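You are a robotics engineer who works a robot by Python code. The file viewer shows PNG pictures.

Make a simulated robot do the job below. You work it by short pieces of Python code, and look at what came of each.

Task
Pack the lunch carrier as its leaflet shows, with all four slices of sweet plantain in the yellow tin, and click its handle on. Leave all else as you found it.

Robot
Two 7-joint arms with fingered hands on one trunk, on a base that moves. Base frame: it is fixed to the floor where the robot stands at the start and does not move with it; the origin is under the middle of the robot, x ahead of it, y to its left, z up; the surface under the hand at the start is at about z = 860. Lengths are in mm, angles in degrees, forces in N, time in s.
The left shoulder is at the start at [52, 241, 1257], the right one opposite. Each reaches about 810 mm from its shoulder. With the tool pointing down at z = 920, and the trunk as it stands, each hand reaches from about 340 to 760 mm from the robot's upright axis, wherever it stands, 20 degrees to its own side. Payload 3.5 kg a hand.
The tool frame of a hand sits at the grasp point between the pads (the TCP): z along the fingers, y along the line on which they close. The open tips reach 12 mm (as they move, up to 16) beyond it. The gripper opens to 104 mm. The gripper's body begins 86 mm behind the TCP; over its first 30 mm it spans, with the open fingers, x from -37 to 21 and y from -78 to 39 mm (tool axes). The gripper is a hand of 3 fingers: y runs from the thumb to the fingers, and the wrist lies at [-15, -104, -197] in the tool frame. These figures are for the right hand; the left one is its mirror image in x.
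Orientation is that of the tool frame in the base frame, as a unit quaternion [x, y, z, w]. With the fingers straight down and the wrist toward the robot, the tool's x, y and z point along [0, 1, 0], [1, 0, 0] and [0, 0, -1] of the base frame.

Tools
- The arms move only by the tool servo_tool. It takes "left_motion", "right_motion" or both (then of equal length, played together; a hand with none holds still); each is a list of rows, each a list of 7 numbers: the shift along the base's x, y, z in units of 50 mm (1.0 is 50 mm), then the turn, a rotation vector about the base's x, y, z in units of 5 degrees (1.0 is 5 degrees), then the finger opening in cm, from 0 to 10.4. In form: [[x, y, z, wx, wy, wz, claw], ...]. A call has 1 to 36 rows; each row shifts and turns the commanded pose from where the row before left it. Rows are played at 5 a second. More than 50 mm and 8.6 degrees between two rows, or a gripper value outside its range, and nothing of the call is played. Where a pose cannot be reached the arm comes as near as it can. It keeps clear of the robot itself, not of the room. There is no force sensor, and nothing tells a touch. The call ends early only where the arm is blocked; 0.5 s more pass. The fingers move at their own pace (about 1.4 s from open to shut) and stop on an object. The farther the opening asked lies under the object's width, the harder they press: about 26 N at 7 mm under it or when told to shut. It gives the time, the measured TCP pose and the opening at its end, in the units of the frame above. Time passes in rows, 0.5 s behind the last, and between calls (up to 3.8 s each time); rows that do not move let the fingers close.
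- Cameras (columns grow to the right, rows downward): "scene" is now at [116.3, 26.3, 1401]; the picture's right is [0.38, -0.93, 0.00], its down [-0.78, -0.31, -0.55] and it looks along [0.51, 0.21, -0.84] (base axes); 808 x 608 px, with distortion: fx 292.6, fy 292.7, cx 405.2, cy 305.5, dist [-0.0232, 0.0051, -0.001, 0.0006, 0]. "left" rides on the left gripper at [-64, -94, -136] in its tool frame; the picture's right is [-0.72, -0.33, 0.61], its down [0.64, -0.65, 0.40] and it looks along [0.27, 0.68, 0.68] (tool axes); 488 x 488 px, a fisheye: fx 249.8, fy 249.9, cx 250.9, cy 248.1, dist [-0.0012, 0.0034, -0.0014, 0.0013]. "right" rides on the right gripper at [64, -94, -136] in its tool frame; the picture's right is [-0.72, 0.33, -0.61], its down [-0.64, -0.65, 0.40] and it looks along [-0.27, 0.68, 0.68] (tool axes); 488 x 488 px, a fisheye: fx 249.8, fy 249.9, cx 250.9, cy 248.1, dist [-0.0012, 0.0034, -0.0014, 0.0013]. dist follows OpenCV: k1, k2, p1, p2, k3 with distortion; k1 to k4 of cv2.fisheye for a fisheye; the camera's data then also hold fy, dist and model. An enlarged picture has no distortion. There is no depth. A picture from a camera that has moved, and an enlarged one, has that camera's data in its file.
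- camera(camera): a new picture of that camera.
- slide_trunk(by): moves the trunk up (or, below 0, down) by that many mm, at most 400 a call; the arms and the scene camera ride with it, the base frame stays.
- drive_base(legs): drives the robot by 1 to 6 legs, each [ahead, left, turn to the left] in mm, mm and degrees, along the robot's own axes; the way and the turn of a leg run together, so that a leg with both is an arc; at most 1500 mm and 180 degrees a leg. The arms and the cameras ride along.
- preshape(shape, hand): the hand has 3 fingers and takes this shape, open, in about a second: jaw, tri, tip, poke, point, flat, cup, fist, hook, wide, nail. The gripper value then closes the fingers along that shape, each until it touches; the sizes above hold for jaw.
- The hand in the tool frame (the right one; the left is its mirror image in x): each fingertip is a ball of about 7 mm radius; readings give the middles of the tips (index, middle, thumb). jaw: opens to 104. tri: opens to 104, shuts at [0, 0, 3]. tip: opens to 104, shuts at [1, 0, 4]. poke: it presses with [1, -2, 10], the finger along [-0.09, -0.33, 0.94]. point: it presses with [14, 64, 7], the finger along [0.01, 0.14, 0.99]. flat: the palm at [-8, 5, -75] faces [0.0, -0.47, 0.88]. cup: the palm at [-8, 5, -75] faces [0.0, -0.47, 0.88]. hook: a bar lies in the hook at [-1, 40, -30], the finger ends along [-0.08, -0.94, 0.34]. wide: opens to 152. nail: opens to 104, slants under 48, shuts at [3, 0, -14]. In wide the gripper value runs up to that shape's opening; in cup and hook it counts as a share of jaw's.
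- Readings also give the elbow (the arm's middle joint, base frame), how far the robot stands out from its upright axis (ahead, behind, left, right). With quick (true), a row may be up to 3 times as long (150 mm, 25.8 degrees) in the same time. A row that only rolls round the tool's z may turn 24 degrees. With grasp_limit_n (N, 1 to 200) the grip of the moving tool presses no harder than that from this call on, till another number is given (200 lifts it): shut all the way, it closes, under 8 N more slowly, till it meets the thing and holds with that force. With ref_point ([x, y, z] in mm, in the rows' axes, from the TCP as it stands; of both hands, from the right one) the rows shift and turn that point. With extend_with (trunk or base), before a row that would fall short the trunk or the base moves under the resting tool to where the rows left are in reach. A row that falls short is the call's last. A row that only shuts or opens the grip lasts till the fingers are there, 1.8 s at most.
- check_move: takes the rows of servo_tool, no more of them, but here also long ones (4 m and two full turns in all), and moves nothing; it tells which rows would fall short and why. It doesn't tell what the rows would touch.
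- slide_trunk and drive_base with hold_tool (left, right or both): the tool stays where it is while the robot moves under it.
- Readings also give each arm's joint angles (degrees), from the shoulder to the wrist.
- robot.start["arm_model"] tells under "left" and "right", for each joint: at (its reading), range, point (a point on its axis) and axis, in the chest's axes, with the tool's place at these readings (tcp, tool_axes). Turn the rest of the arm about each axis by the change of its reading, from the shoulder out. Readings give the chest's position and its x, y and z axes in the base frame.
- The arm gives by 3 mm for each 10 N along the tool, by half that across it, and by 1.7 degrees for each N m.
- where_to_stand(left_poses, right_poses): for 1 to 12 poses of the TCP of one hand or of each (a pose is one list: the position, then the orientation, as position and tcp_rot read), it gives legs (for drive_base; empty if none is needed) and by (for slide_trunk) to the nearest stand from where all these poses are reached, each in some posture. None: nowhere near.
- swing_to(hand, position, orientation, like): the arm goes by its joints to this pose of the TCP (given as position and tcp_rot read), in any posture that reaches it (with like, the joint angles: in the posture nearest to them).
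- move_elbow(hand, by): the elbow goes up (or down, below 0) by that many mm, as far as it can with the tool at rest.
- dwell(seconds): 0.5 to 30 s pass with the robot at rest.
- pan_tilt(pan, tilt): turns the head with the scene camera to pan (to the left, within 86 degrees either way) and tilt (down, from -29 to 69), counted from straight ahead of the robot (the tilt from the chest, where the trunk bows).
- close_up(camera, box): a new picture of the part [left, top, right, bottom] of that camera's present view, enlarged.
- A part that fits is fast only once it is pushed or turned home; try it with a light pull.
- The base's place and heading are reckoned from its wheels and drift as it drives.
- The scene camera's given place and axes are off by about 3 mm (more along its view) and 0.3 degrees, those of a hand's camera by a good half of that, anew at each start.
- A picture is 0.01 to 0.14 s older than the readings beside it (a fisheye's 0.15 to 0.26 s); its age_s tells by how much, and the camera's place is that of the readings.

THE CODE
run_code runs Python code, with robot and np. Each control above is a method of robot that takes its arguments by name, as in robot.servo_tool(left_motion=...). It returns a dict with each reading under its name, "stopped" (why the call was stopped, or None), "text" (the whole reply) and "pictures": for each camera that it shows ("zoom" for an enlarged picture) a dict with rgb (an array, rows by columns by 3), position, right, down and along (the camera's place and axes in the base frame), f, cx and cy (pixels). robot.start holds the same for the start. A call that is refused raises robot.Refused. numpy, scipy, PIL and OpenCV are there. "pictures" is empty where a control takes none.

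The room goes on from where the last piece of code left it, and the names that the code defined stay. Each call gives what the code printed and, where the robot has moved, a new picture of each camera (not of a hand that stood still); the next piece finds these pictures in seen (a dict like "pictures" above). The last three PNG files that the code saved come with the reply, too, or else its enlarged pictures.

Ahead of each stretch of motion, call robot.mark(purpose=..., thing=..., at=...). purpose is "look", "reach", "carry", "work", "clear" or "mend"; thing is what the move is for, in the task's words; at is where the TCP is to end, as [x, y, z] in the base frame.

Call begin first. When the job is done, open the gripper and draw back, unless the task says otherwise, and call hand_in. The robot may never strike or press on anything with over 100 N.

Request:
begin()

```text
The code runs in /workdir/runs/start0.
t: 0.0
left_position: [536.1, 184.3, 1077.9]
left_tcp_rot: [0.706, 0.708, 0.0, 0.0]
left_grip_width: 103.8
left_shape: jaw
left_fingertips: [[-6.2, 57.4, 2.5], [11.0, 59.5, 4.4], [-0.5, -58.5, 2.3]]
left_joint angles: [49.4, 13.6, -19.1, 109.4, 16.3, -111.2, 23.9]
left_elbow: [278.3, 299.9, 1065.1]
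right_position: [479.6, -159.3, 1074.5]
right_tcp_rot: [0.707, 0.707, 0.0, 0.0]
right_grip_width: 103.6
right_shape: jaw
right_fingertips: [[6.2, 58.3, 3.5], [-11.3, 59.0, 4.2], [-0.1, -58.7, 2.0]]
right_joint angles: [50.3, 22.7, -31.3, 122.4, 26.3, -115.1, 42.5]
right_elbow: [269.7, -341.8, 1076.4]
trunk travel left (down, up): [-353.0, 401.0]
robot x, y, heading: [-2.6, -2.3, 0.1]
stands out: [612.0, 240.0, 365.0, 414.0]
chest position: [32.1, -0.1, 1258.9]
chest axes: [[0.996, 0.0, -0.0889], [0.0, 1.0, 0.0], [0.0889, 0.0, 0.996]]
head pan, tilt: [22.1, 56.8]
at 0 s; pictures: scene, right, left
```

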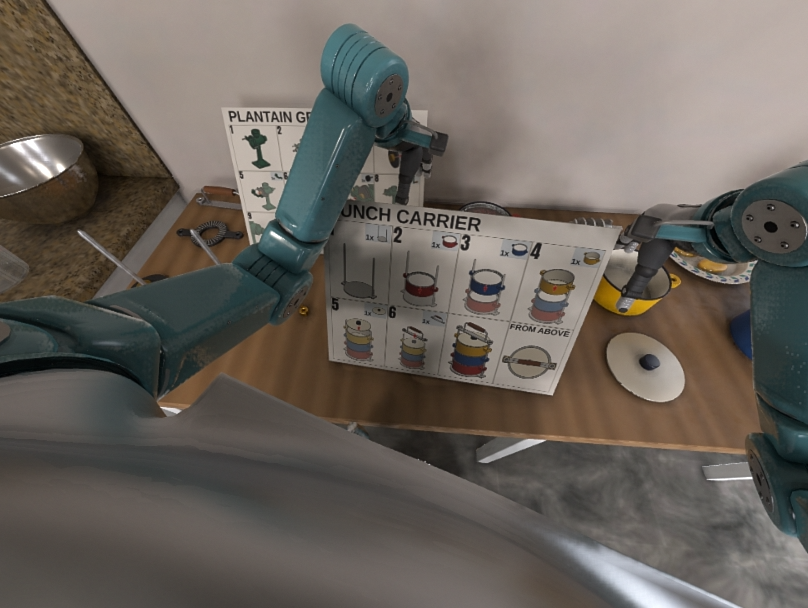

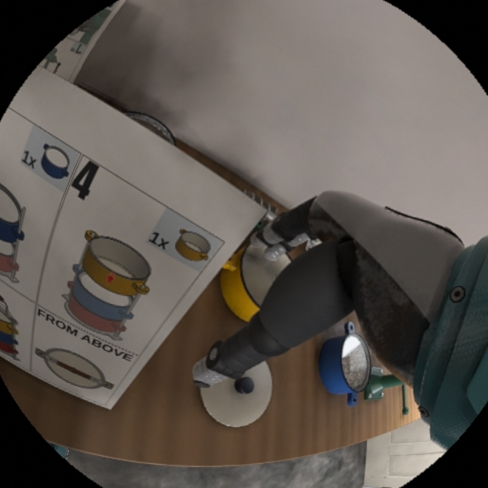

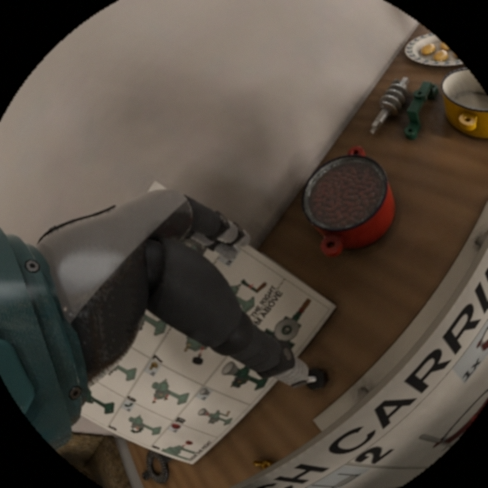

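```python
from PIL import Image
import cv2, json
def save(p,name,scale=1):
    im=Image.fromarray(p['rgb'].astype('uint8'))
    if scale!=1: im=im.resize((int(im.width*scale),int(im.height*scale)),Image.LANCZOS)
    im.save(name)
print(robot.start.keys())
print({k:(v if k!='rgb' else v.shape) for k,v in robot.start['pictures']['scene'].items()})
r=robot.close_up(camera='scene',box=[320,195,630,405]); save(r['pictures']['zoom'],'a.png')
print({k:(v if k!='rgb' else v.shape) for k,v in r['pictures']['zoom'].items()})
r=robot.close_up(camera='scene',box=[325,215,465,315]); save(r['pictures']['zoom'],'b.png')
r=robot.close_up(camera='scene',box=[450,225,610,345]); save(r['pictures']['zoom'],'c.png')
print(robot.start['arm_model'])
```

```text
dict_keys(['stopped', 'text', 't', 'left_position', 'left_tcp_rot', 'left_grip_width', 'left_shape', 'left_fingertips', 'left_joint angles', 'left_elbow', 'right_position', 'right_tcp_rot', 'right_grip_width', 'right_shape', 'right_fingertips', 'right_joint angles', 'right_elbow', 'trunk travel left (down, up)', 'robot x, y, heading', 'stands out', 'chest position', 'chest axes', 'head pan, tilt', 'pictures', 'arm_model'])
{'position': array([ 116.3,   26.3, 1401. ]), 'right': array([ 0.3754, -0.9268,  0.    ]), 'down': array([-0.7758, -0.3143, -0.5472]), 'along': array([ 0.5071,  0.2054, -0.837 ]), 'f': 292.6, 'cx': 405.2, 'cy': 305.5, 'fy': 292.7, 'dist': array([-0.0232,  0.0051, -0.001 ,  0.0006,  0.    ]), 'model': 'radial', 'age_s': 0.033, 'rgb': (608, 808, 3)}
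{'position': array([ 116.3,   26.3, 1401. ]), 'right': array([ 0.3754, -0.9268,  0.    ]), 'down': array([-0.7758, -0.3143, -0.5472]), 'along': array([ 0.5071,  0.2054, -0.837 ]), 'f': 753.9, 'cx': 220.7, 'cy': 318.2, 'age_s': 0.033, 'rgb': (609, 808, 3)}
{'left': {'at': [49.37, 13.58, -19.13, 109.41, 16.28, -111.17, 23.94], 'range': [[-66.0, 170.0], [-23.0, 147.0], [-147.0, 147.0], [2.0, 144.0], [-164.0, 164.0], [-115.0, 115.0], [-172.0, 172.0]], 'point': [[20.0, 173.5, 0.0], [20.0, 240.5, 0.0], [86.8, 261.8, -57.3], [261.9, 302.2, -171.7], [323.0, 271.8, -107.7], [396.9, 200.1, 51.2], [433.8, 200.2, 10.4]], 'axis': [[0.0, -1.0, 0.0], [0.6511, 0.0, 0.759], [-0.7378, -0.2348, 0.6329], [-0.045, -0.9184, -0.3931], [-0.3901, 0.3784, -0.8394], [-0.301, -0.914, -0.2721], [-0.6705, -0.0001, 0.7419]], 'slides': [False, False, False, False, False, False, False], 'tcp': [518.5, 185.1, -136.0], 'tool_axes': [[-0.0001, 1.0, 0.0], [0.996, 0.0001, 0.089], [0.089, 0.0, -0.996]]}, 'right': {'at': [50.3, 22.72, -31.31, 122.38, 26.28, -115.11, 42.45], 'range': [[-66.0, 170.0], [-23.0, 147.0], [-147.0, 147.0], [2.0, 144.0], [-164.0, 164.0], [-115.0, 115.0], [-172.0, 172.0]], 'point': [[20.0, -173.5, 0.0], [20.0, -240.5, 0.0], [84.2, -275.5, -53.3], [254.2, -343.2, -162.5], [301.0, -290.7, -100.7], [340.9, -174.9, 43.6], [377.8, -174.9, 2.8]], 'axis': [[0.0, -1.0, 0.0], [-0.6387, 0.0, -0.7694], [0.7097, -0.3862, -0.5892], [0.0781, -0.7881, 0.6106], [0.2111, 0.6117, 0.7624], [0.5015, -0.7373, 0.4527], [0.6702, 0.0001, -0.7422]], 'slides': [False, False, False, False, False, False, False], 'tcp': [462.4, -159.8, -143.6], 'tool_axes': [[-0.0006, 1.0, -0.0004], [0.9961, 0.0007, 0.0885], [0.0885, -0.0003, -0.9961]]}}
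at 0 s; pictures: a.png, b.png, c.png
```

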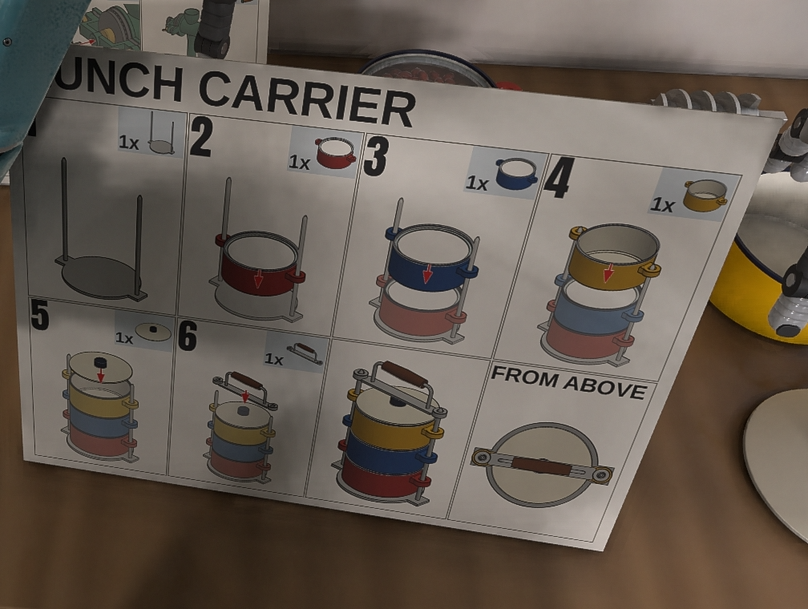

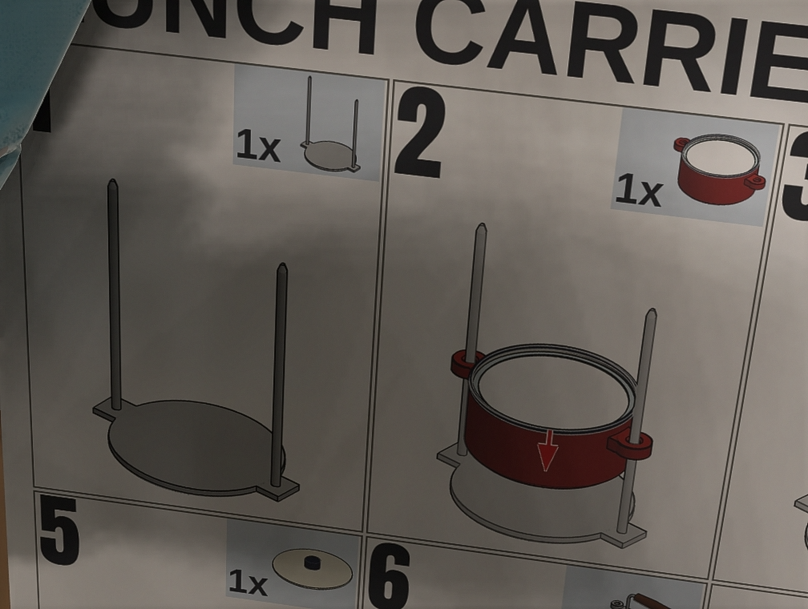

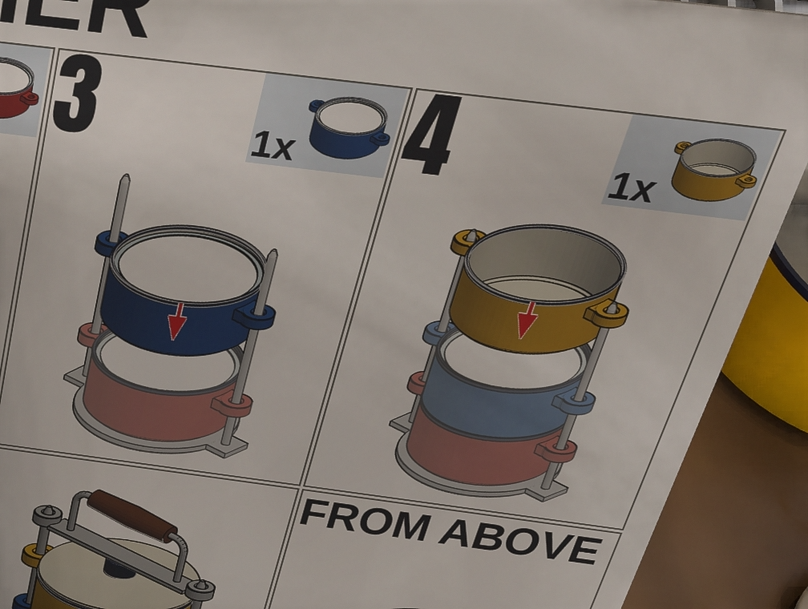

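```python
r=robot.close_up(camera='scene',box=[325,295,460,390]); save(r['pictures']['zoom'],'a.png')
r=robot.close_up(camera='scene',box=[440,305,575,400]); save(r['pictures']['zoom'],'b.png')
r=robot.close_up(camera='scene',box=[60,160,340,370]); save(r['pictures']['zoom'],'c.png')
```

```text
at 0 s; pictures: a.png, b.png, c.png
```

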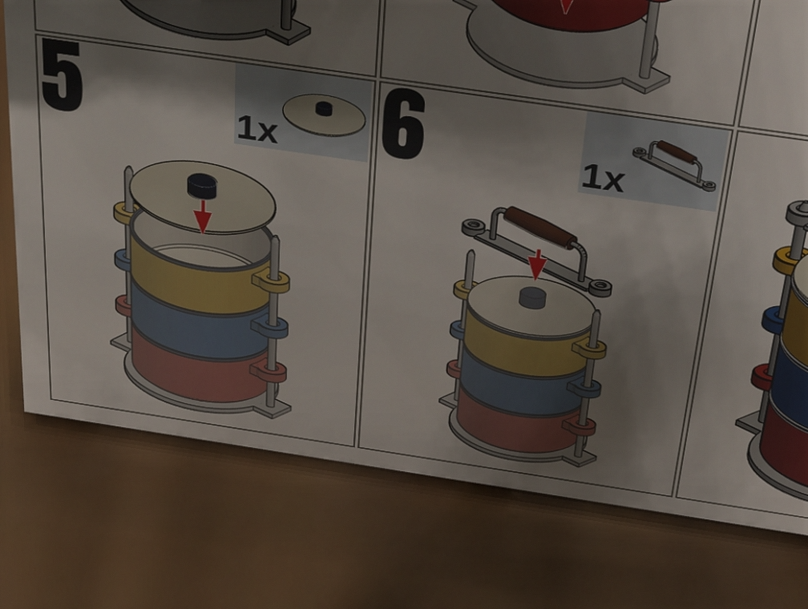

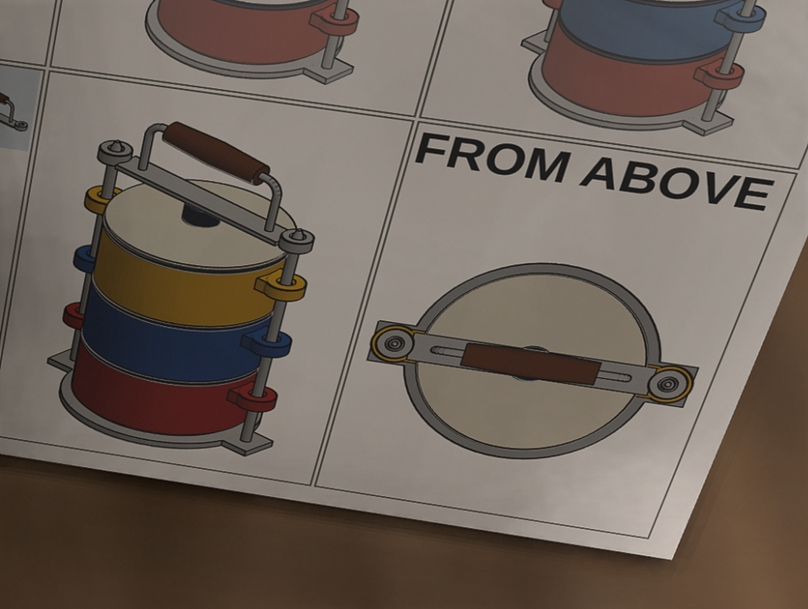

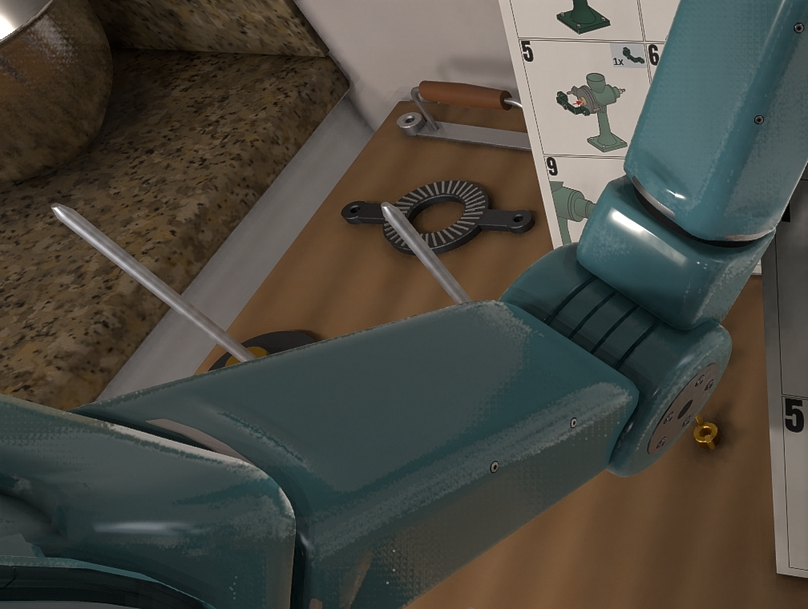

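```python
from scipy.spatial.transform import Rotation as Rot
def ray(p,u,v):
    f=p['f']; fy=p.get('fy',f)
    K=np.array([[f,0,p['cx']],[0,fy,p['cy']],[0,0,1.]])
    pt=np.array([[[u,v]]],float)
    if p.get('dist') is None: x=(u-p['cx'])/f; y=(v-p['cy'])/fy
    elif len(p['dist'])==4: x,y=cv2.fisheye.undistortPoints(pt,K,np.array(p['dist'],float))[0,0]
    else: x,y=cv2.undistortPoints(pt,K,np.array(p['dist'],float))[0,0]
    d=x*np.array(p['right'])+y*np.array(p['down'])+np.array(p['along'])
    return np.array(p['position'],float),d/np.linalg.norm(d)
def onz(p,u,v,z):
    o,d=ray(p,u,v); return o+d*(z-o[2])/d[2]
def proj(p,X):
    X=np.atleast_2d(np.array(X,float))-p['position']
    c=np.stack([X@p['right'],X@p['down'],X@p['along']],1)
    f=p['f']; fy=p.get('fy',f)
    if p.get('dist') is None:
        return np.stack([f*c[:,0]/c[:,2]+p['cx'],fy*c[:,1]/c[:,2]+p['cy']],1)
    k=p['dist']
    if len(k)==4:
        r=np.hypot(c[:,0],c[:,1]); th=np.arctan2(r,c[:,2])
        td=th*(1+k[0]*th**2+k[1]*th**4+k[2]*th**6+k[3]*th**8)
        return np.stack([f*td*c[:,0]/r+p['cx'],fy*td*c[:,1]/r+p['cy']],1)
    K=np.array([[f,0,p['cx']],[0,fy,p['cy']],[0,0,1.]])
    return cv2.projectPoints(c,np.zeros(3),np.zeros(3),K,np.array(k,float))[0][:,0]
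def tri(*obs):
    A=np.zeros((3,3));b=np.zeros(3)
    rs=[ray(*o) for o in obs]
    for o,d in rs:
        M=np.eye(3)-np.outer(d,d);A+=M;b+=M@o
    X=np.linalg.solve(A,b)
    return X,[round(float(np.linalg.norm(np.cross(X-o,d))),1) for o,d in rs]
np.set_printoptions(precision=1,suppress=True,linewidth=160)
P0=robot.start['pictures']
def zoom(cam,box,name):
    p=robot.close_up(camera=cam,box=[int(b) for b in box])['pictures']['zoom']; save(p,name); return p
Z0a=zoom('scene',[60,190,260,340],'z0a.png')
Z0b=zoom('scene',[170,160,290,250],'z0b.png')
robot.mark(purpose='look',thing='tins and plantain slices',at=[479.6,-159.3,1074.5])
r=robot.pan_tilt(pan=-30,tilt=50); print(r['text'])
```

```text
t: 1.6
left_position: [536.1, 184.3, 1077.9]
left_tcp_rot: [0.706, 0.708, 0.0, 0.0]
left_grip_width: 103.8
left_shape: jaw
left_fingertips: [[-6.2, 57.4, 2.5], [11.0, 59.5, 4.4], [-0.5, -58.5, 2.3]]
left_joint angles: [49.4, 13.6, -19.1, 109.4, 16.3, -111.2, 23.9]
left_elbow: [278.3, 299.9, 1065.1]
right_position: [479.6, -159.3, 1074.5]
right_tcp_rot: [0.707, 0.707, 0.0, 0.0]
right_grip_width: 103.6
right_shape: jaw
right_fingertips: [[6.2, 58.3, 3.5], [-11.3, 59.0, 4.2], [-0.1, -58.7, 2.0]]
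right_joint angles: [50.3, 22.7, -31.3, 122.4, 26.3, -115.1, 42.5]
right_elbow: [269.7, -341.8, 1076.4]
trunk travel left (down, up): [-353.0, 401.0]
robot x, y, heading: [-2.6, -2.3, 0.1]
stands out: [612.0, 240.0, 365.0, 414.0]
chest position: [32.1, -0.1, 1258.9]
chest axes: [[0.996, 0.0, -0.0889], [0.0, 1.0, 0.0], [0.0889, 0.0, 0.996]]
head pan, tilt: [-30.0, 50.1]
at 2 s; pictures: scene, z0a.png, z0b.png
```

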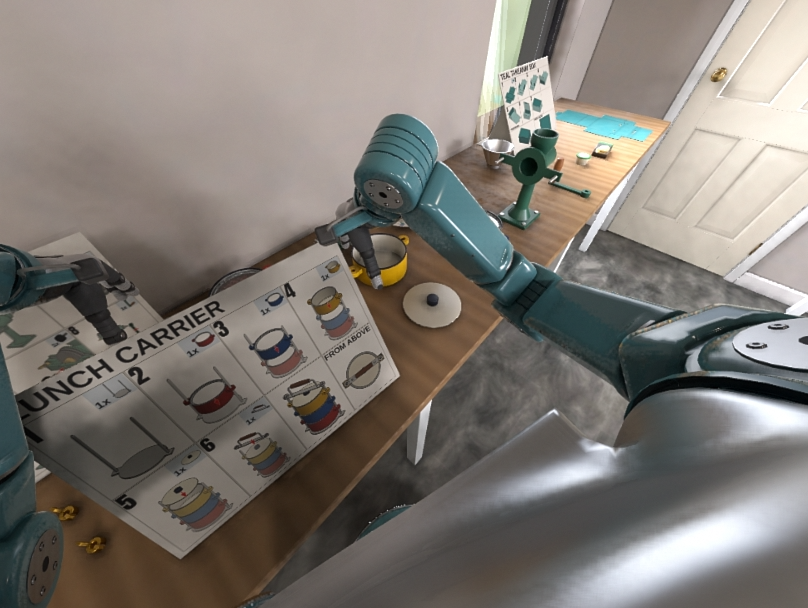

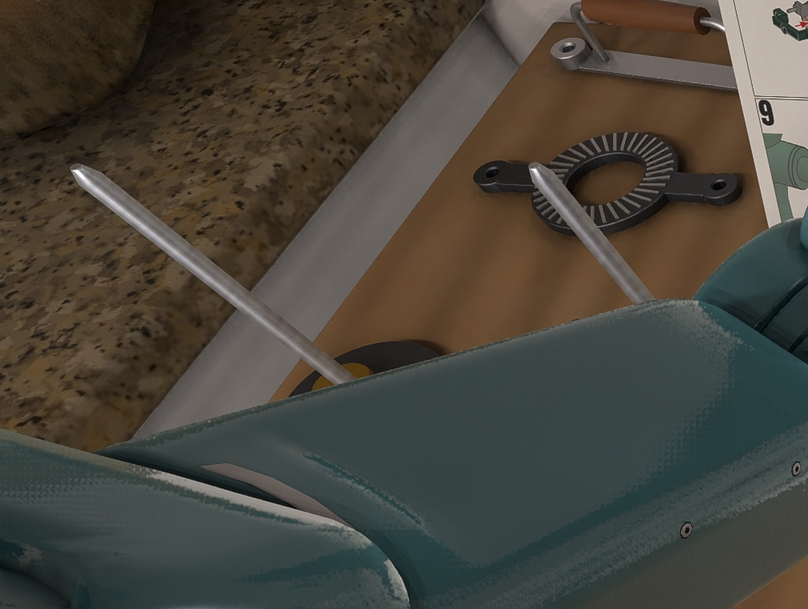

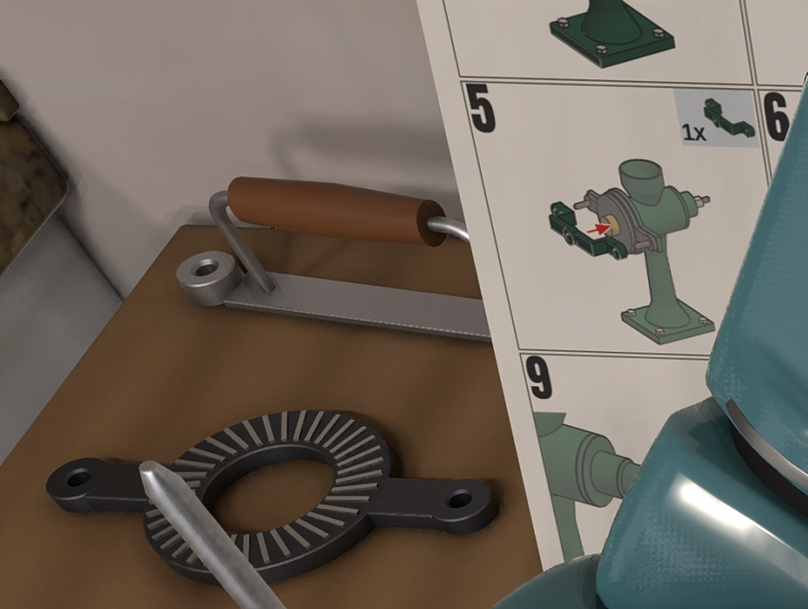

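```python
S1=seen['scene']; S0=P0['scene']; L0=P0['left']; R0=P0['right']
def oz(n,p,u,v,z=860): print(n,onz(p,u,v,z))
oz('leaflet BL',S0,329,361);oz('leaflet BR',S0,553,395)
oz('leaflet BL',S1,180,558);oz('leaflet BR',S1,399,376)
print('leaflet TR',tri((S0,622,226),(S1,326,239),(R0,266,211)))
oz('table front',S0,460,430);oz('table front',S0,740,452);oz('table front',S0,175,405);oz('table corner back left',S0,198,193)
oz('table back',S0,640,214);oz('table back',S0,440,205)
oz('table front',S1,502,318); oz('table front',S1,665,120);
oz('lid',S0,645,367,865);oz('lid',S1,432,305,865);oz('lid',R0,236,390,865)
oz('lid knob',S0,651,361,885)
oz('yellow',S0,632,275,915); oz('yellow',S1,378,252,915)
oz('red',L0,346,193,915)
oz('blue',R0,356,362,915)
oz('plate',S0,715,255,870); oz('plate',L0,434,50,870)
oz('handle ring L',Z0b,206,270,872); oz('handle grip',Z0b,335,208,905)
oz('ring',Z0b,268,488,865)
for z in (1040,1060,1080): oz('rod1',Z0a,76,170,z); oz('rod2',Z0a,535,167,z)
oz('disc',Z0a,340,380,870)
oz('plantain leaflet',S0,250,245); print('plantain leaflet top',tri((S0,428,110),(S1,79,232)))
oz('plantain leaflet BR',L0,335,305)
oz('grinder',S1,519,217)
oz('wingnut',S1,65,513); oz('wingnut',S1,93,546)
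for n in 'left','right':
    save(P0[n],n+'0.png',2)
Z1=zoom('scene',[340,190,540,340],'a.png')
```

```text
leaflet BL [266.5 249.2 860. ]
leaflet BR [ 363.1 -169.   860. ]
leaflet BL [267.  251.1 860. ]
leaflet BR [ 360.1 -163.7  860. ]
leaflet TR (array([ 437.3, -105.9, 1175.7]), [4.5, 2.2, 4.9])
table front [240.4 -26.  860. ]
table front [ 381.2 -477.6  860. ]
table front [ 83.6 468.1 860. ]
table corner back left [583.6 887.  860. ]
table back [ 977.6 -339.   860. ]
table back [799.  195.7 860. ]
table front [ 368.1 -447.8  860. ]
table front [  945.3 -2139.7   860. ]
lid [ 483.2 -328.5  865. ]
lid [ 481.5 -323.6  865. ]
lid [ 471.9 -318.5  865. ]
lid knob [ 486.9 -326.5  885. ]
yellow [ 666.4 -277.9  915. ]
yellow [ 669.1 -274.9  915. ]
red [693.6  58.4 915. ]
blue [ 633.3 -570.   915. ]
plate [ 866.4 -503.   870. ]
plate [ 884.8 -453.4  870. ]
handle ring L [551.4 839.2 872. ]
handle grip [576.4 768.4 905. ]
ring [459.3 726.  865. ]
rod1 [ 260.8  725.6 1040. ]
rod2 [ 341.1  532.6 1040. ]
rod1 [ 252.8  686.8 1060. ]
rod2 [ 328.7  504.6 1060. ]
rod1 [ 244.8  648.1 1080. ]
rod2 [ 316.2  476.5 1080. ]
disc [264.4 741.9 870. ]
plantain leaflet [466.2 599.4 860. ]
plantain leaflet top (array([ 688.1,  212.2, 1146.2]), [1.5, 1.5])
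plantain leaflet BR [586.6 180.4 860. ]
grinder [ 657.9 -783.4  860. ]
wingnut [415.2 405.  860. ]
wingnut [345.3 362.6 860. ]
at 2 s; pictures: left0.png, right0.png, a.png
```

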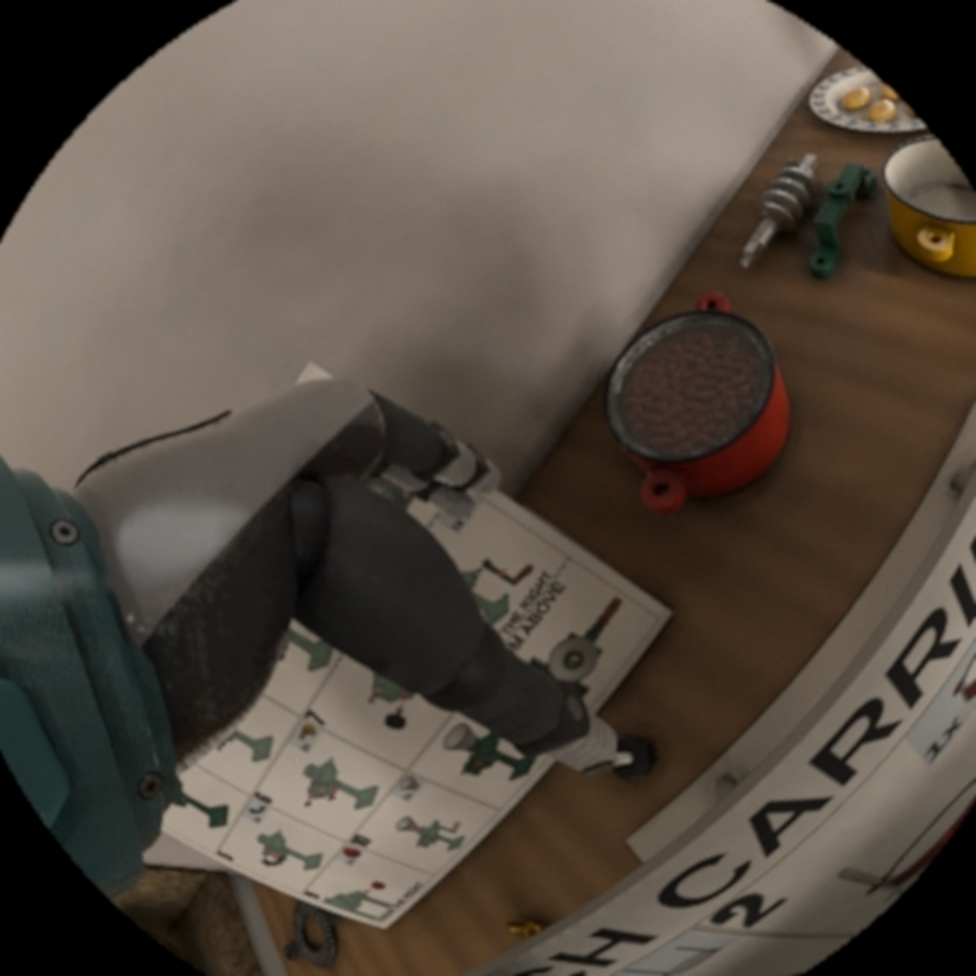

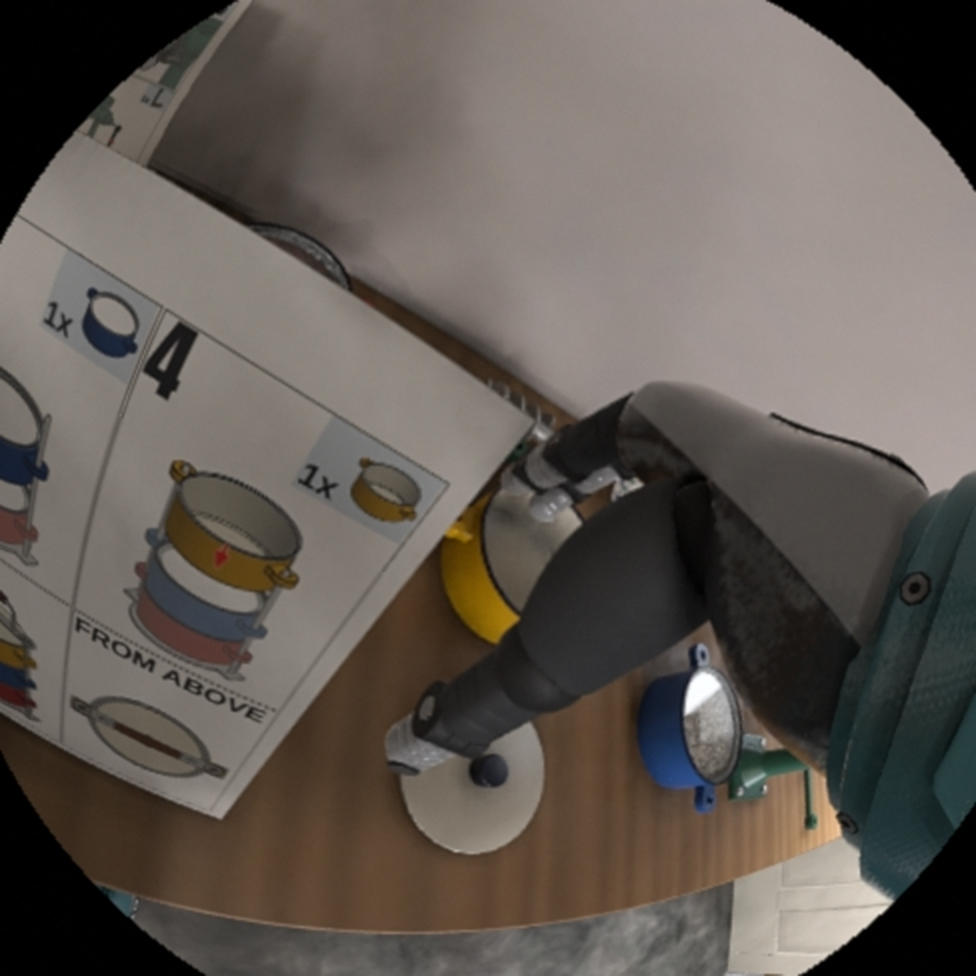

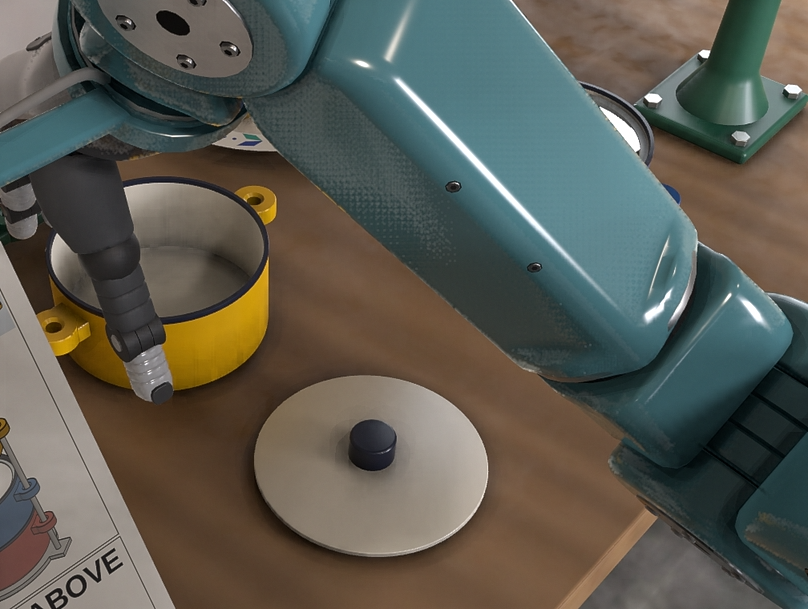

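```python
from scipy.optimize import least_squares
BL=np.array([266.7,250,860]);BR=np.array([361.5,-166,860])
e=(BR-BL)/np.linalg.norm(BR-BL); n=np.array([-e[1],e[0],0])
def res(q):
    X=BR+n*q[0]+np.array([0,0,q[1]])
    return np.concatenate([proj(S0,X)[0]-[622,226],proj(S1,X)[0]-[326,239],proj(R0,X)[0]-[266,211]])
s=least_squares(res,[80,250]);print(s.x,s.fun, BR+n*s.x[0]+[0,0,s.x[1]],BL+n*s.x[0]+[0,0,s.x[1]])
def fitcirc(p,pts,z):
    P=np.array([onz(p,u,v,z)[:2] for u,v in pts])
    s=least_squares(lambda q:np.linalg.norm(P-q[:2],axis=1)-q[2],[*P.mean(0),50]);return s.x,s.fun
print('lid',fitcirc(Z1,[(254,460),(489,468),(372,375),(372,553),(290,398),(455,402),(290,528),(455,531)],864))
for z in (915,920,925,930):
    print(z,'yellow rim',fitcirc(Z1,[(47,256),(269,245),(170,177),(190,321),(240,302),(235,196),(75,302),(120,183)],z))
print('yellow base',fitcirc(Z1,[(80,369),(110,386),(185,389),(225,377),(255,352),(268,325)],860))
for z in (905,915,925):
    print(z,onz(Z1,54,327,z),onz(Z1,256,200,z))
```

```text
[156.8 258.8] [-6.   4.5  6.5 -2.7  2.6 -2.1] [ 514.3 -131.2 1118.8] [ 419.5  284.8 1118.8]
lid (array([ 486.7, -327.8,   71.6]), array([ 0.1, -0.5, -0.3, -0.8, -1.1,  1.5,  1.5, -0.4]))
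915 yellow rim (array([ 673. , -280.9,   73.5]), array([-0.9, -1.9,  1.3,  0.7,  1.9, -1.3, -0.9,  1.1]))
920 yellow rim (array([ 667.4, -278.4,   72.7]), array([-0.9, -1.8,  1.3,  0.7,  1.9, -1.2, -0.9,  1. ]))
925 yellow rim (array([ 661.8, -276. ,   72. ]), array([-0.9, -1.8,  1.2,  0.7,  1.9, -1.2, -0.8,  1. ]))
930 yellow rim (array([ 656.2, -273.5,   71.2]), array([-0.9, -1.8,  1.2,  0.6,  1.9, -1.2, -0.8,  1. ]))
yellow base (array([ 668.6, -277. ,   72.9]), array([-0.3,  0.6, -0.8,  0.6, -0.1, -0.1]))
905 [ 647.7 -194.2  905. ] [ 695.4 -366.4  905. ]
915 [ 637.2 -191.1  915. ] [ 684.  -359.9  915. ]
925 [ 626.7 -188.   925. ] [ 672.5 -353.4  925. ]
at 2 s; pictures: none, as the robot has not moved
```

```python
def show(r,keys=None):
    for k in ['stopped','t','left_position','left_tcp_rot','left_grip_width','left_fingertips','left_joint angles','left_elbow','right_position','right_tcp_rot','right_grip_width','right_fingertips','right_joint angles','right_elbow','robot x, y, heading','chest position','chest axes','stands out','trunk travel left (down, up)','head pan, tilt']:
        if k in r and (keys is None or any(q in k for q in keys) or k=='stopped'): print(k,r[k])
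robot.mark(purpose='clear',thing='leaflets',at=[536,184,1298])
r=robot.slide_trunk(by=220); show(r)
robot.mark(purpose='look',thing='lunch carrier frame',at=[536,184,1298])
r=robot.pan_tilt(pan=45,tilt=55); ST=r
```

```text
stopped None
t 4.8
left_position [536.8, 186.1, 1296.6]
left_tcp_rot [0.706, 0.708, 0.0, 0.0]
left_grip_width 103.8
left_fingertips [[-6.2, 57.4, 2.5], [11.0, 59.5, 4.4], [-0.5, -58.5, 2.3]]
left_joint angles [47.4, 11.0, -17.8, 101.7, 14.1, -107.5, 20.4]
left_elbow [258.7, 289.6, 1293.7]
right_position [481.3, -158.4, 1294.3]
right_tcp_rot [0.707, 0.707, -0.001, 0.0]
right_grip_width 103.6
right_fingertips [[6.2, 58.3, 3.5], [-11.3, 59.0, 4.2], [-0.1, -58.7, 2.0]]
right_joint angles [45.8, 17.7, -27.6, 115.4, 21.3, -113.1, 35.1]
right_elbow [247.3, -321.2, 1287.6]
robot x, y, heading [-2.6, -2.3, 0.1]
chest position [3.3, -0.3, 1475.6]
chest axes [[1.0, 0.0, -0.0092], [0.0, 1.0, -0.0001], [0.0092, 0.0001, 1.0]]
stands out [613.0, 240.0, 351.0, 387.0]
trunk travel left (down, up) [-573.0, 181.0]
head pan, tilt [-30.0, 50.1]
at 7 s; pictures: scene, right, left
```

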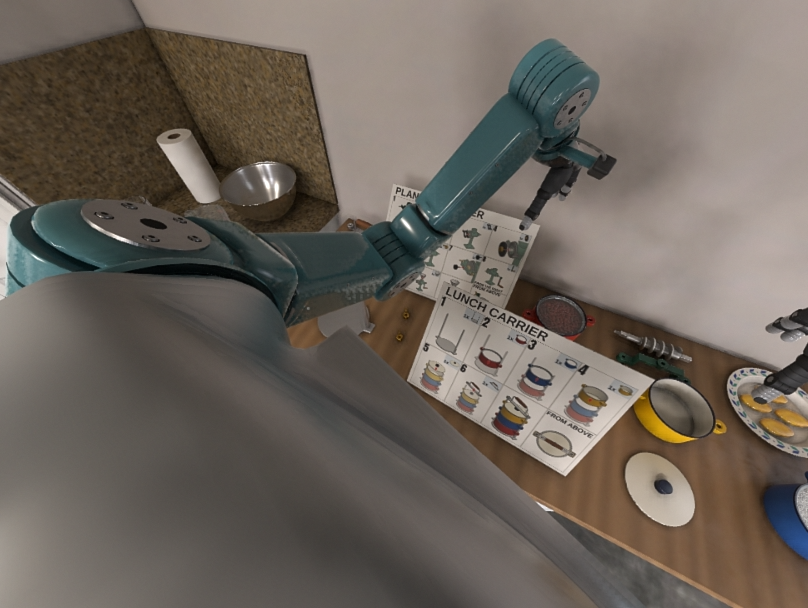

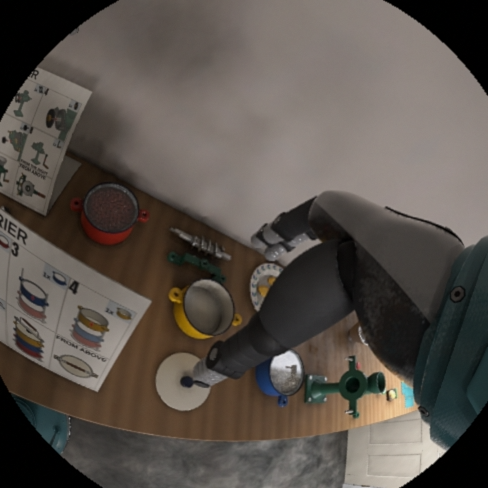

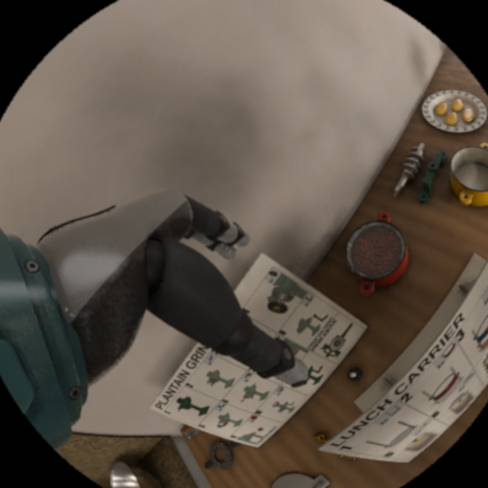

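```python
S2=seen['scene'];L2=seen['left'];R2=seen['right']
Z2a=zoom('scene',[500,275,635,376],'a.png')
Z2b=zoom('scene',[620,350,808,560],'b.png')
Z2c=zoom('left',[320,180,440,300],'c.png')
print(S2['position'])
```

```text
[  65.1   50.9 1621.6]
at 7 s; pictures: a.png, b.png, c.png
```

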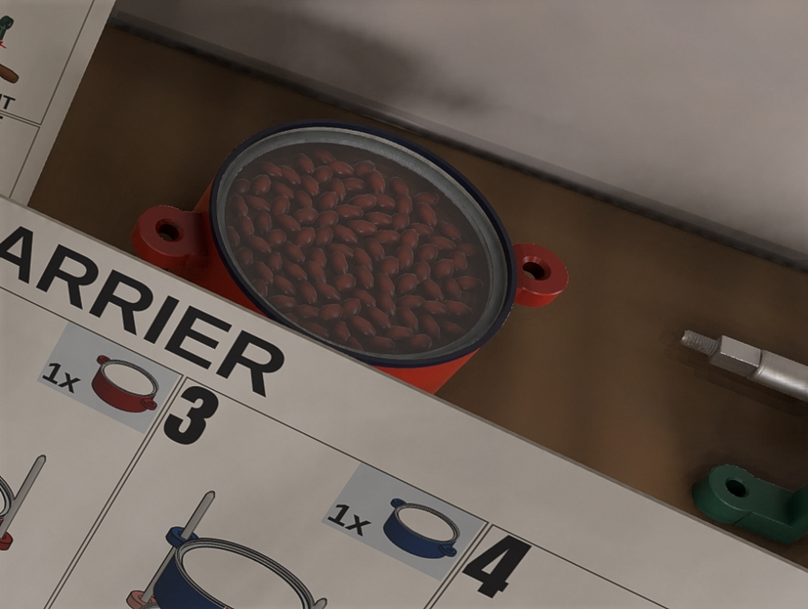

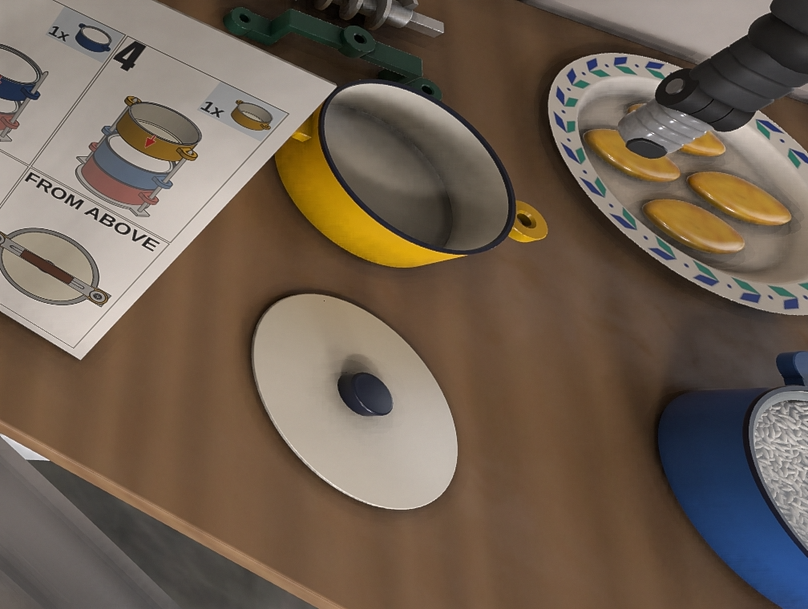

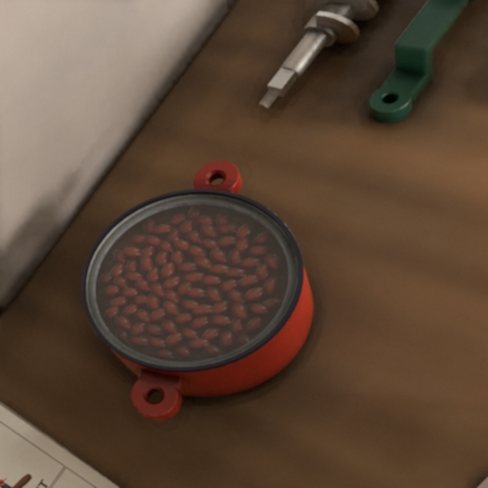

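```python
Z2d=zoom('right',[65,165,155,255],'a.png')
Z2e=zoom('left',[338,208,424,298],'b.png')
Z2f=zoom('left',[255,440,345,488],'c.png')
```

```text
at 7 s; pictures: a.png, b.png, c.png
```

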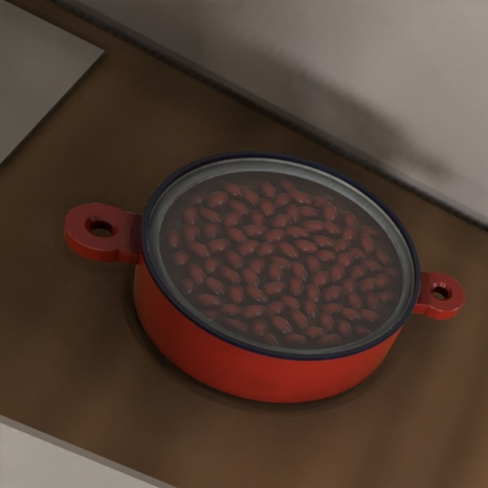

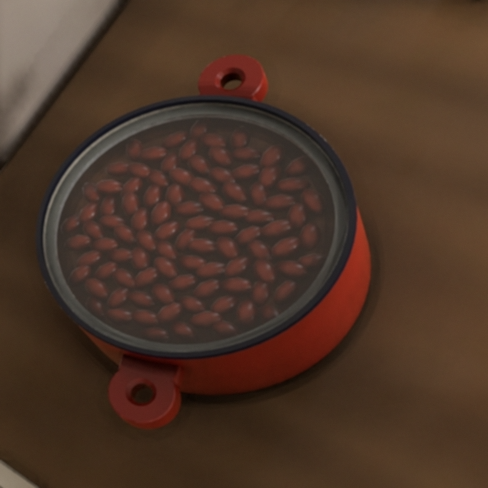

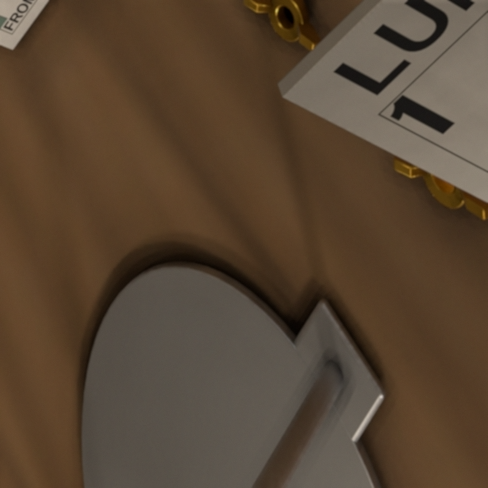

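```python
a,ra=tri((Z2a,169,230),(Z2d,100,226),(Z2e,141,393)); b,rb=tri((Z2a,536,268),(Z2d,441,291),(Z2e,232,78))
print(a,ra,b,rb,(a+b)/2,np.linalg.norm(a-b),np.degrees(np.arctan2(*(a-b)[[1,0]])))
def fitrim(views,q0):
    def res(q):
        out=[]
        for p,pts in views:
            P=np.array([onz(p,u,v,q[2])[:2] for u,v in pts]); out+=list(np.linalg.norm(P-q[:2],axis=1)-q[3])
        return out
    s=least_squares(res,q0);return s.x,s.fun
print(fitrim([(Z2d,[(139,232),(420,275),(250,153),(305,359),(170,177),(395,332),(180,310),(370,192)]),
 (Z2e,[(38,235),(357,212),(212,96),(180,359),(70,315),(300,316),(320,134),(90,135)]),
 (Z2a,[(209,210),(516,275),(325,119),(410,368),(470,175),(260,305)])],[690,58,920,72]))
print('base',fitcirc(Z2d,[(134,295),(165,355),(220,391),(280,403),(340,392),(380,360)],860),fitcirc(Z2e,[(371,262),(355,320),(300,373),(230,394)],860))
print('leaflet TL',tri((Z2f,284,96),(S2,441,281)), 'TR',tri((R2,150,300),(S2,654,380),(Z2b,338,85)))
print('plantain leaflet TR',tri((L2,262,254),(S2,540,225),(R2,92,92)),'TL',tri((L2,152,408),(S2,393,184)))
print('rod base',onz(Z2f,335,368,866), 'tab',onz(Z2f,323,298,866),onz(Z2f,384,397,866))
print('frame disc',fitcirc(Z2f,[(82,420),(95,335),(130,280),(180,262),(240,285),(290,335),(375,485)],866))
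print('wall',onz(Z2d,487,232,860),onz(Z2d,60,8,860))
```

```text
[637.4 127.2 923.6] [2.9, 2.8, 2.8] [740.6  -8.1 924.4] [3.8, 2.9, 2.7] [689.   59.6 924. ] 170.21789949246397 127.33474715176315
(array([689.4,  59.1, 935.3,  69.4]), array([ 1.2, -1.8, -4.8,  3. , -2.2,  1.2,  2.6, -4.6,  1.4, -2.4, -3.6,  2.6,  2.6, -1. , -3.6,  0.3, -1.9,  3.1,  2.3,  0.9,  7.6, -2.7]))
base (array([693.2,  61.9,  69.3]), array([ 0.3, -0.6,  0.1,  0.3,  0.1, -0.2])) (array([697.1,  61.3,  71.4]), array([ 0.1, -0.1,  0.1, -0.1]))
leaflet TL (array([ 409.6,  283.3, 1128.2]), [1.5, 1.5]) TR (array([ 493.8, -124.8, 1143.3]), [2.4, 1.5, 1.6])
plantain leaflet TR (array([ 720.7,  226.5, 1129.6]), [2.8, 4.6, 3.5]) TL (array([ 584.7,  619.5, 1129.2]), [2.1, 2.1])
rod base [301.3 448.1 866. ] tab [320.3 440.7 866. ] [290.5 430.3 866. ]
frame disc (array([268.5, 528.8,  78.7]), array([ 0.1,  0.1, -0.5, -0.1,  0.6, -0.1, -0.2]))
wall [852.3  12.8 860. ] [767.4 277.6 860. ]
at 7 s; pictures: none, as the robot has not moved
```

```python
TH=np.radians(17.5); U=np.array([np.cos(TH),np.sin(TH),0]); V=np.array([-np.sin(TH),np.cos(TH),0]); Zv=np.array([0,0,1.])
def uv(X): X=np.array(X,float); return np.array([X[:2]@U[:2],X[:2]@V[:2]]+([X[2]] if len(X)>2 else []))
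def xy(u,v,z=0): return U*u+V*v+Zv*z
print('leg',uv(onz(S1,415,463,0)),uv(onz(S0,482,461,0)),uv(onz(S0,705,475,0)),uv(onz(S1,583,250,0)))
for z in (100,200,300): print('wheel',z,onz(R2,68,425,z),onz(R2,55,455,z),onz(S1,410,506,z),onz(S0,352,424,z),onz(S0,368,438,z))
print('front edge',[uv(onz(S2,*q,860)) for q in [(530,497),(730,595)]],[uv(onz(R2,*q,860)) for q in [(20,397),(200,440),(350,430)]])
AM=robot.start['arm_model']
def fk(hand,q,chest=None):
    m=AM[hand]; R=np.eye(3); t=np.zeros(3); pts=[]
    for i in range(7):
        p=np.array(m['point'][i]); a=np.array(m['axis'][i]); a=a/np.linalg.norm(a)
        pts.append(R@p+t)
        Ri=Rot.from_rotvec(a*np.radians(q[i]-m['at'][i])).as_matrix()
        t=t+R@(p-Ri@p); R=R@Ri
    tcp=R@np.array(m['tcp'])+t; Rt=R@np.array(m['tool_axes']).T
    pts=np.array(pts)
    if chest is not None:
        cp,cR=chest; tcp=cR@tcp+cp; Rt=cR@Rt; pts=pts@cR.T+cp
    return tcp,Rt,pts
def chest_of(r): return np.array(r['chest position']),np.array(r['chest axes']).T
for h in ('left','right'):
    t,R_,p=fk(h,ST[h+'_joint angles'],chest_of(ST)); print(t,ST[h+'_position'],R_.round(2),p,ST[h+'_elbow'])
def Rdown(yaw,tilt=0,roll=0):
    # tool y toward yaw; tilt>0: fingers lean forward (toward +y tool); roll about tool y
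    y=np.array([np.cos(np.radians(yaw)),np.sin(np.radians(yaw)),0]); z=np.array([0,0,-1.]); x=np.cross(y,z)
    R=np.stack([x,y,z],1)
    return R@Rot.from_euler('x',-tilt,degrees=True).as_matrix()@Rot.from_euler('y',roll,degrees=True).as_matrix()
def pose(p,R): return [float(x) for x in p]+[float(x) for x in Rot.from_matrix(R).as_quat()]
for h in ('left','right'):
    w=robot.where_to_stand(**{h+'_poses':[pose([691,60,900],Rdown(37)),pose([691,60,1200],Rdown(37))]}); print(h,w['text'])
```

```text
leg [ 262.4 -311.3    0. ] [ 266.4 -327.     0. ] [  278.9 -1264.2     0. ] [  278.3 -2247.1     0. ]
wheel 100 [  77.1 -205.3  100. ] [-104.7 -218.6  100. ] [ 212.1 -113.2  100. ] [266.6 329.4 100. ] [242.7 242.9 100. ]
wheel 200 [ 100.4 -197.   200. ] [ -67.8 -209.4  200. ] [ 204.9 -107.5  200. ] [255.1 306.1 200. ] [233.  226.2 200. ]
wheel 300 [ 123.6 -188.8  300. ] [ -30.9 -200.1  300. ] [ 197.7 -101.8  300. ] [243.5 282.8 300. ] [223.3 209.6 300. ]
front edge [array([ 219.6, -206.1,  860. ]), array([ 235.7, -585.7,  860. ])] [array([ 219.3, -103.6,  860. ]), array([ 221.9, -513. ,  860. ]), array([  218.6, -1173.5,   860. ])]
[ 535.9  184.9 1297.4] [536.1, 186.3, 1297.3] [[ 0.  1.  0.]
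 [ 1. -0. -0.]
 [-0.  0. -1.]] [[  22.9  173.1 1475.5]
 [  22.9  240.1 1475.5]
 [  87.9  257.4 1414.9]
 [ 259.4  289.1 1292.5]
 [ 330.8  263.  1347. ]
 [ 431.3  200.  1494.6]
 [ 464.5  200.  1450.7]] [261.3, 289.0, 1292.8]
[ 479.9 -159.9 1294.1] [480.0, -159.6, 1294.7] [[-0.  1. -0.]
 [ 1.  0. -0.]
 [-0. -0. -1.]] [[  22.9 -173.9 1475.5]
 [  22.9 -240.9 1475.5]
 [  84.2 -268.5 1414.9]
 [ 248.  -319.9 1288.7]
 [ 306.8 -275.2 1346.2]
 [ 375.4 -175.  1491.3]
 [ 408.6 -175.  1447.4]] [247.3, -321.2, 1287.6]
left legs: [[150.0, 0.0, 0.0], [0.0, 0.0, -15.0]]
by: -200.0
right legs: [[150.0, 0.0, 0.0], [0.0, 0.0, 15.0]]
by: -200.0
at 7 s; pictures: scene
```

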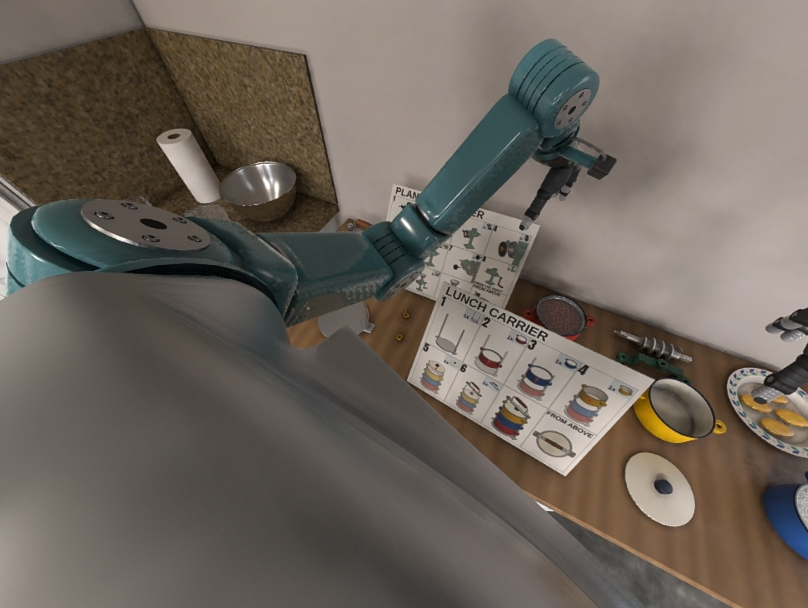

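```python
Za=zoom('right',[0,370,118,488],'a.png')
Zb=zoom('scene',[0,120,400,420],'b.png')
print(tri((S0,352,424),(S1,262,600)))
save(S0,'s0.png'); Image.open('s0.png').crop((300,390,560,490)).resize((1040,400),Image.LANCZOS).save('c.png')
```

```text
(array([164.4, 133.9, 932. ]), [6.2, 6.2])
at 7 s; pictures: b.png, s0.png, c.png
```

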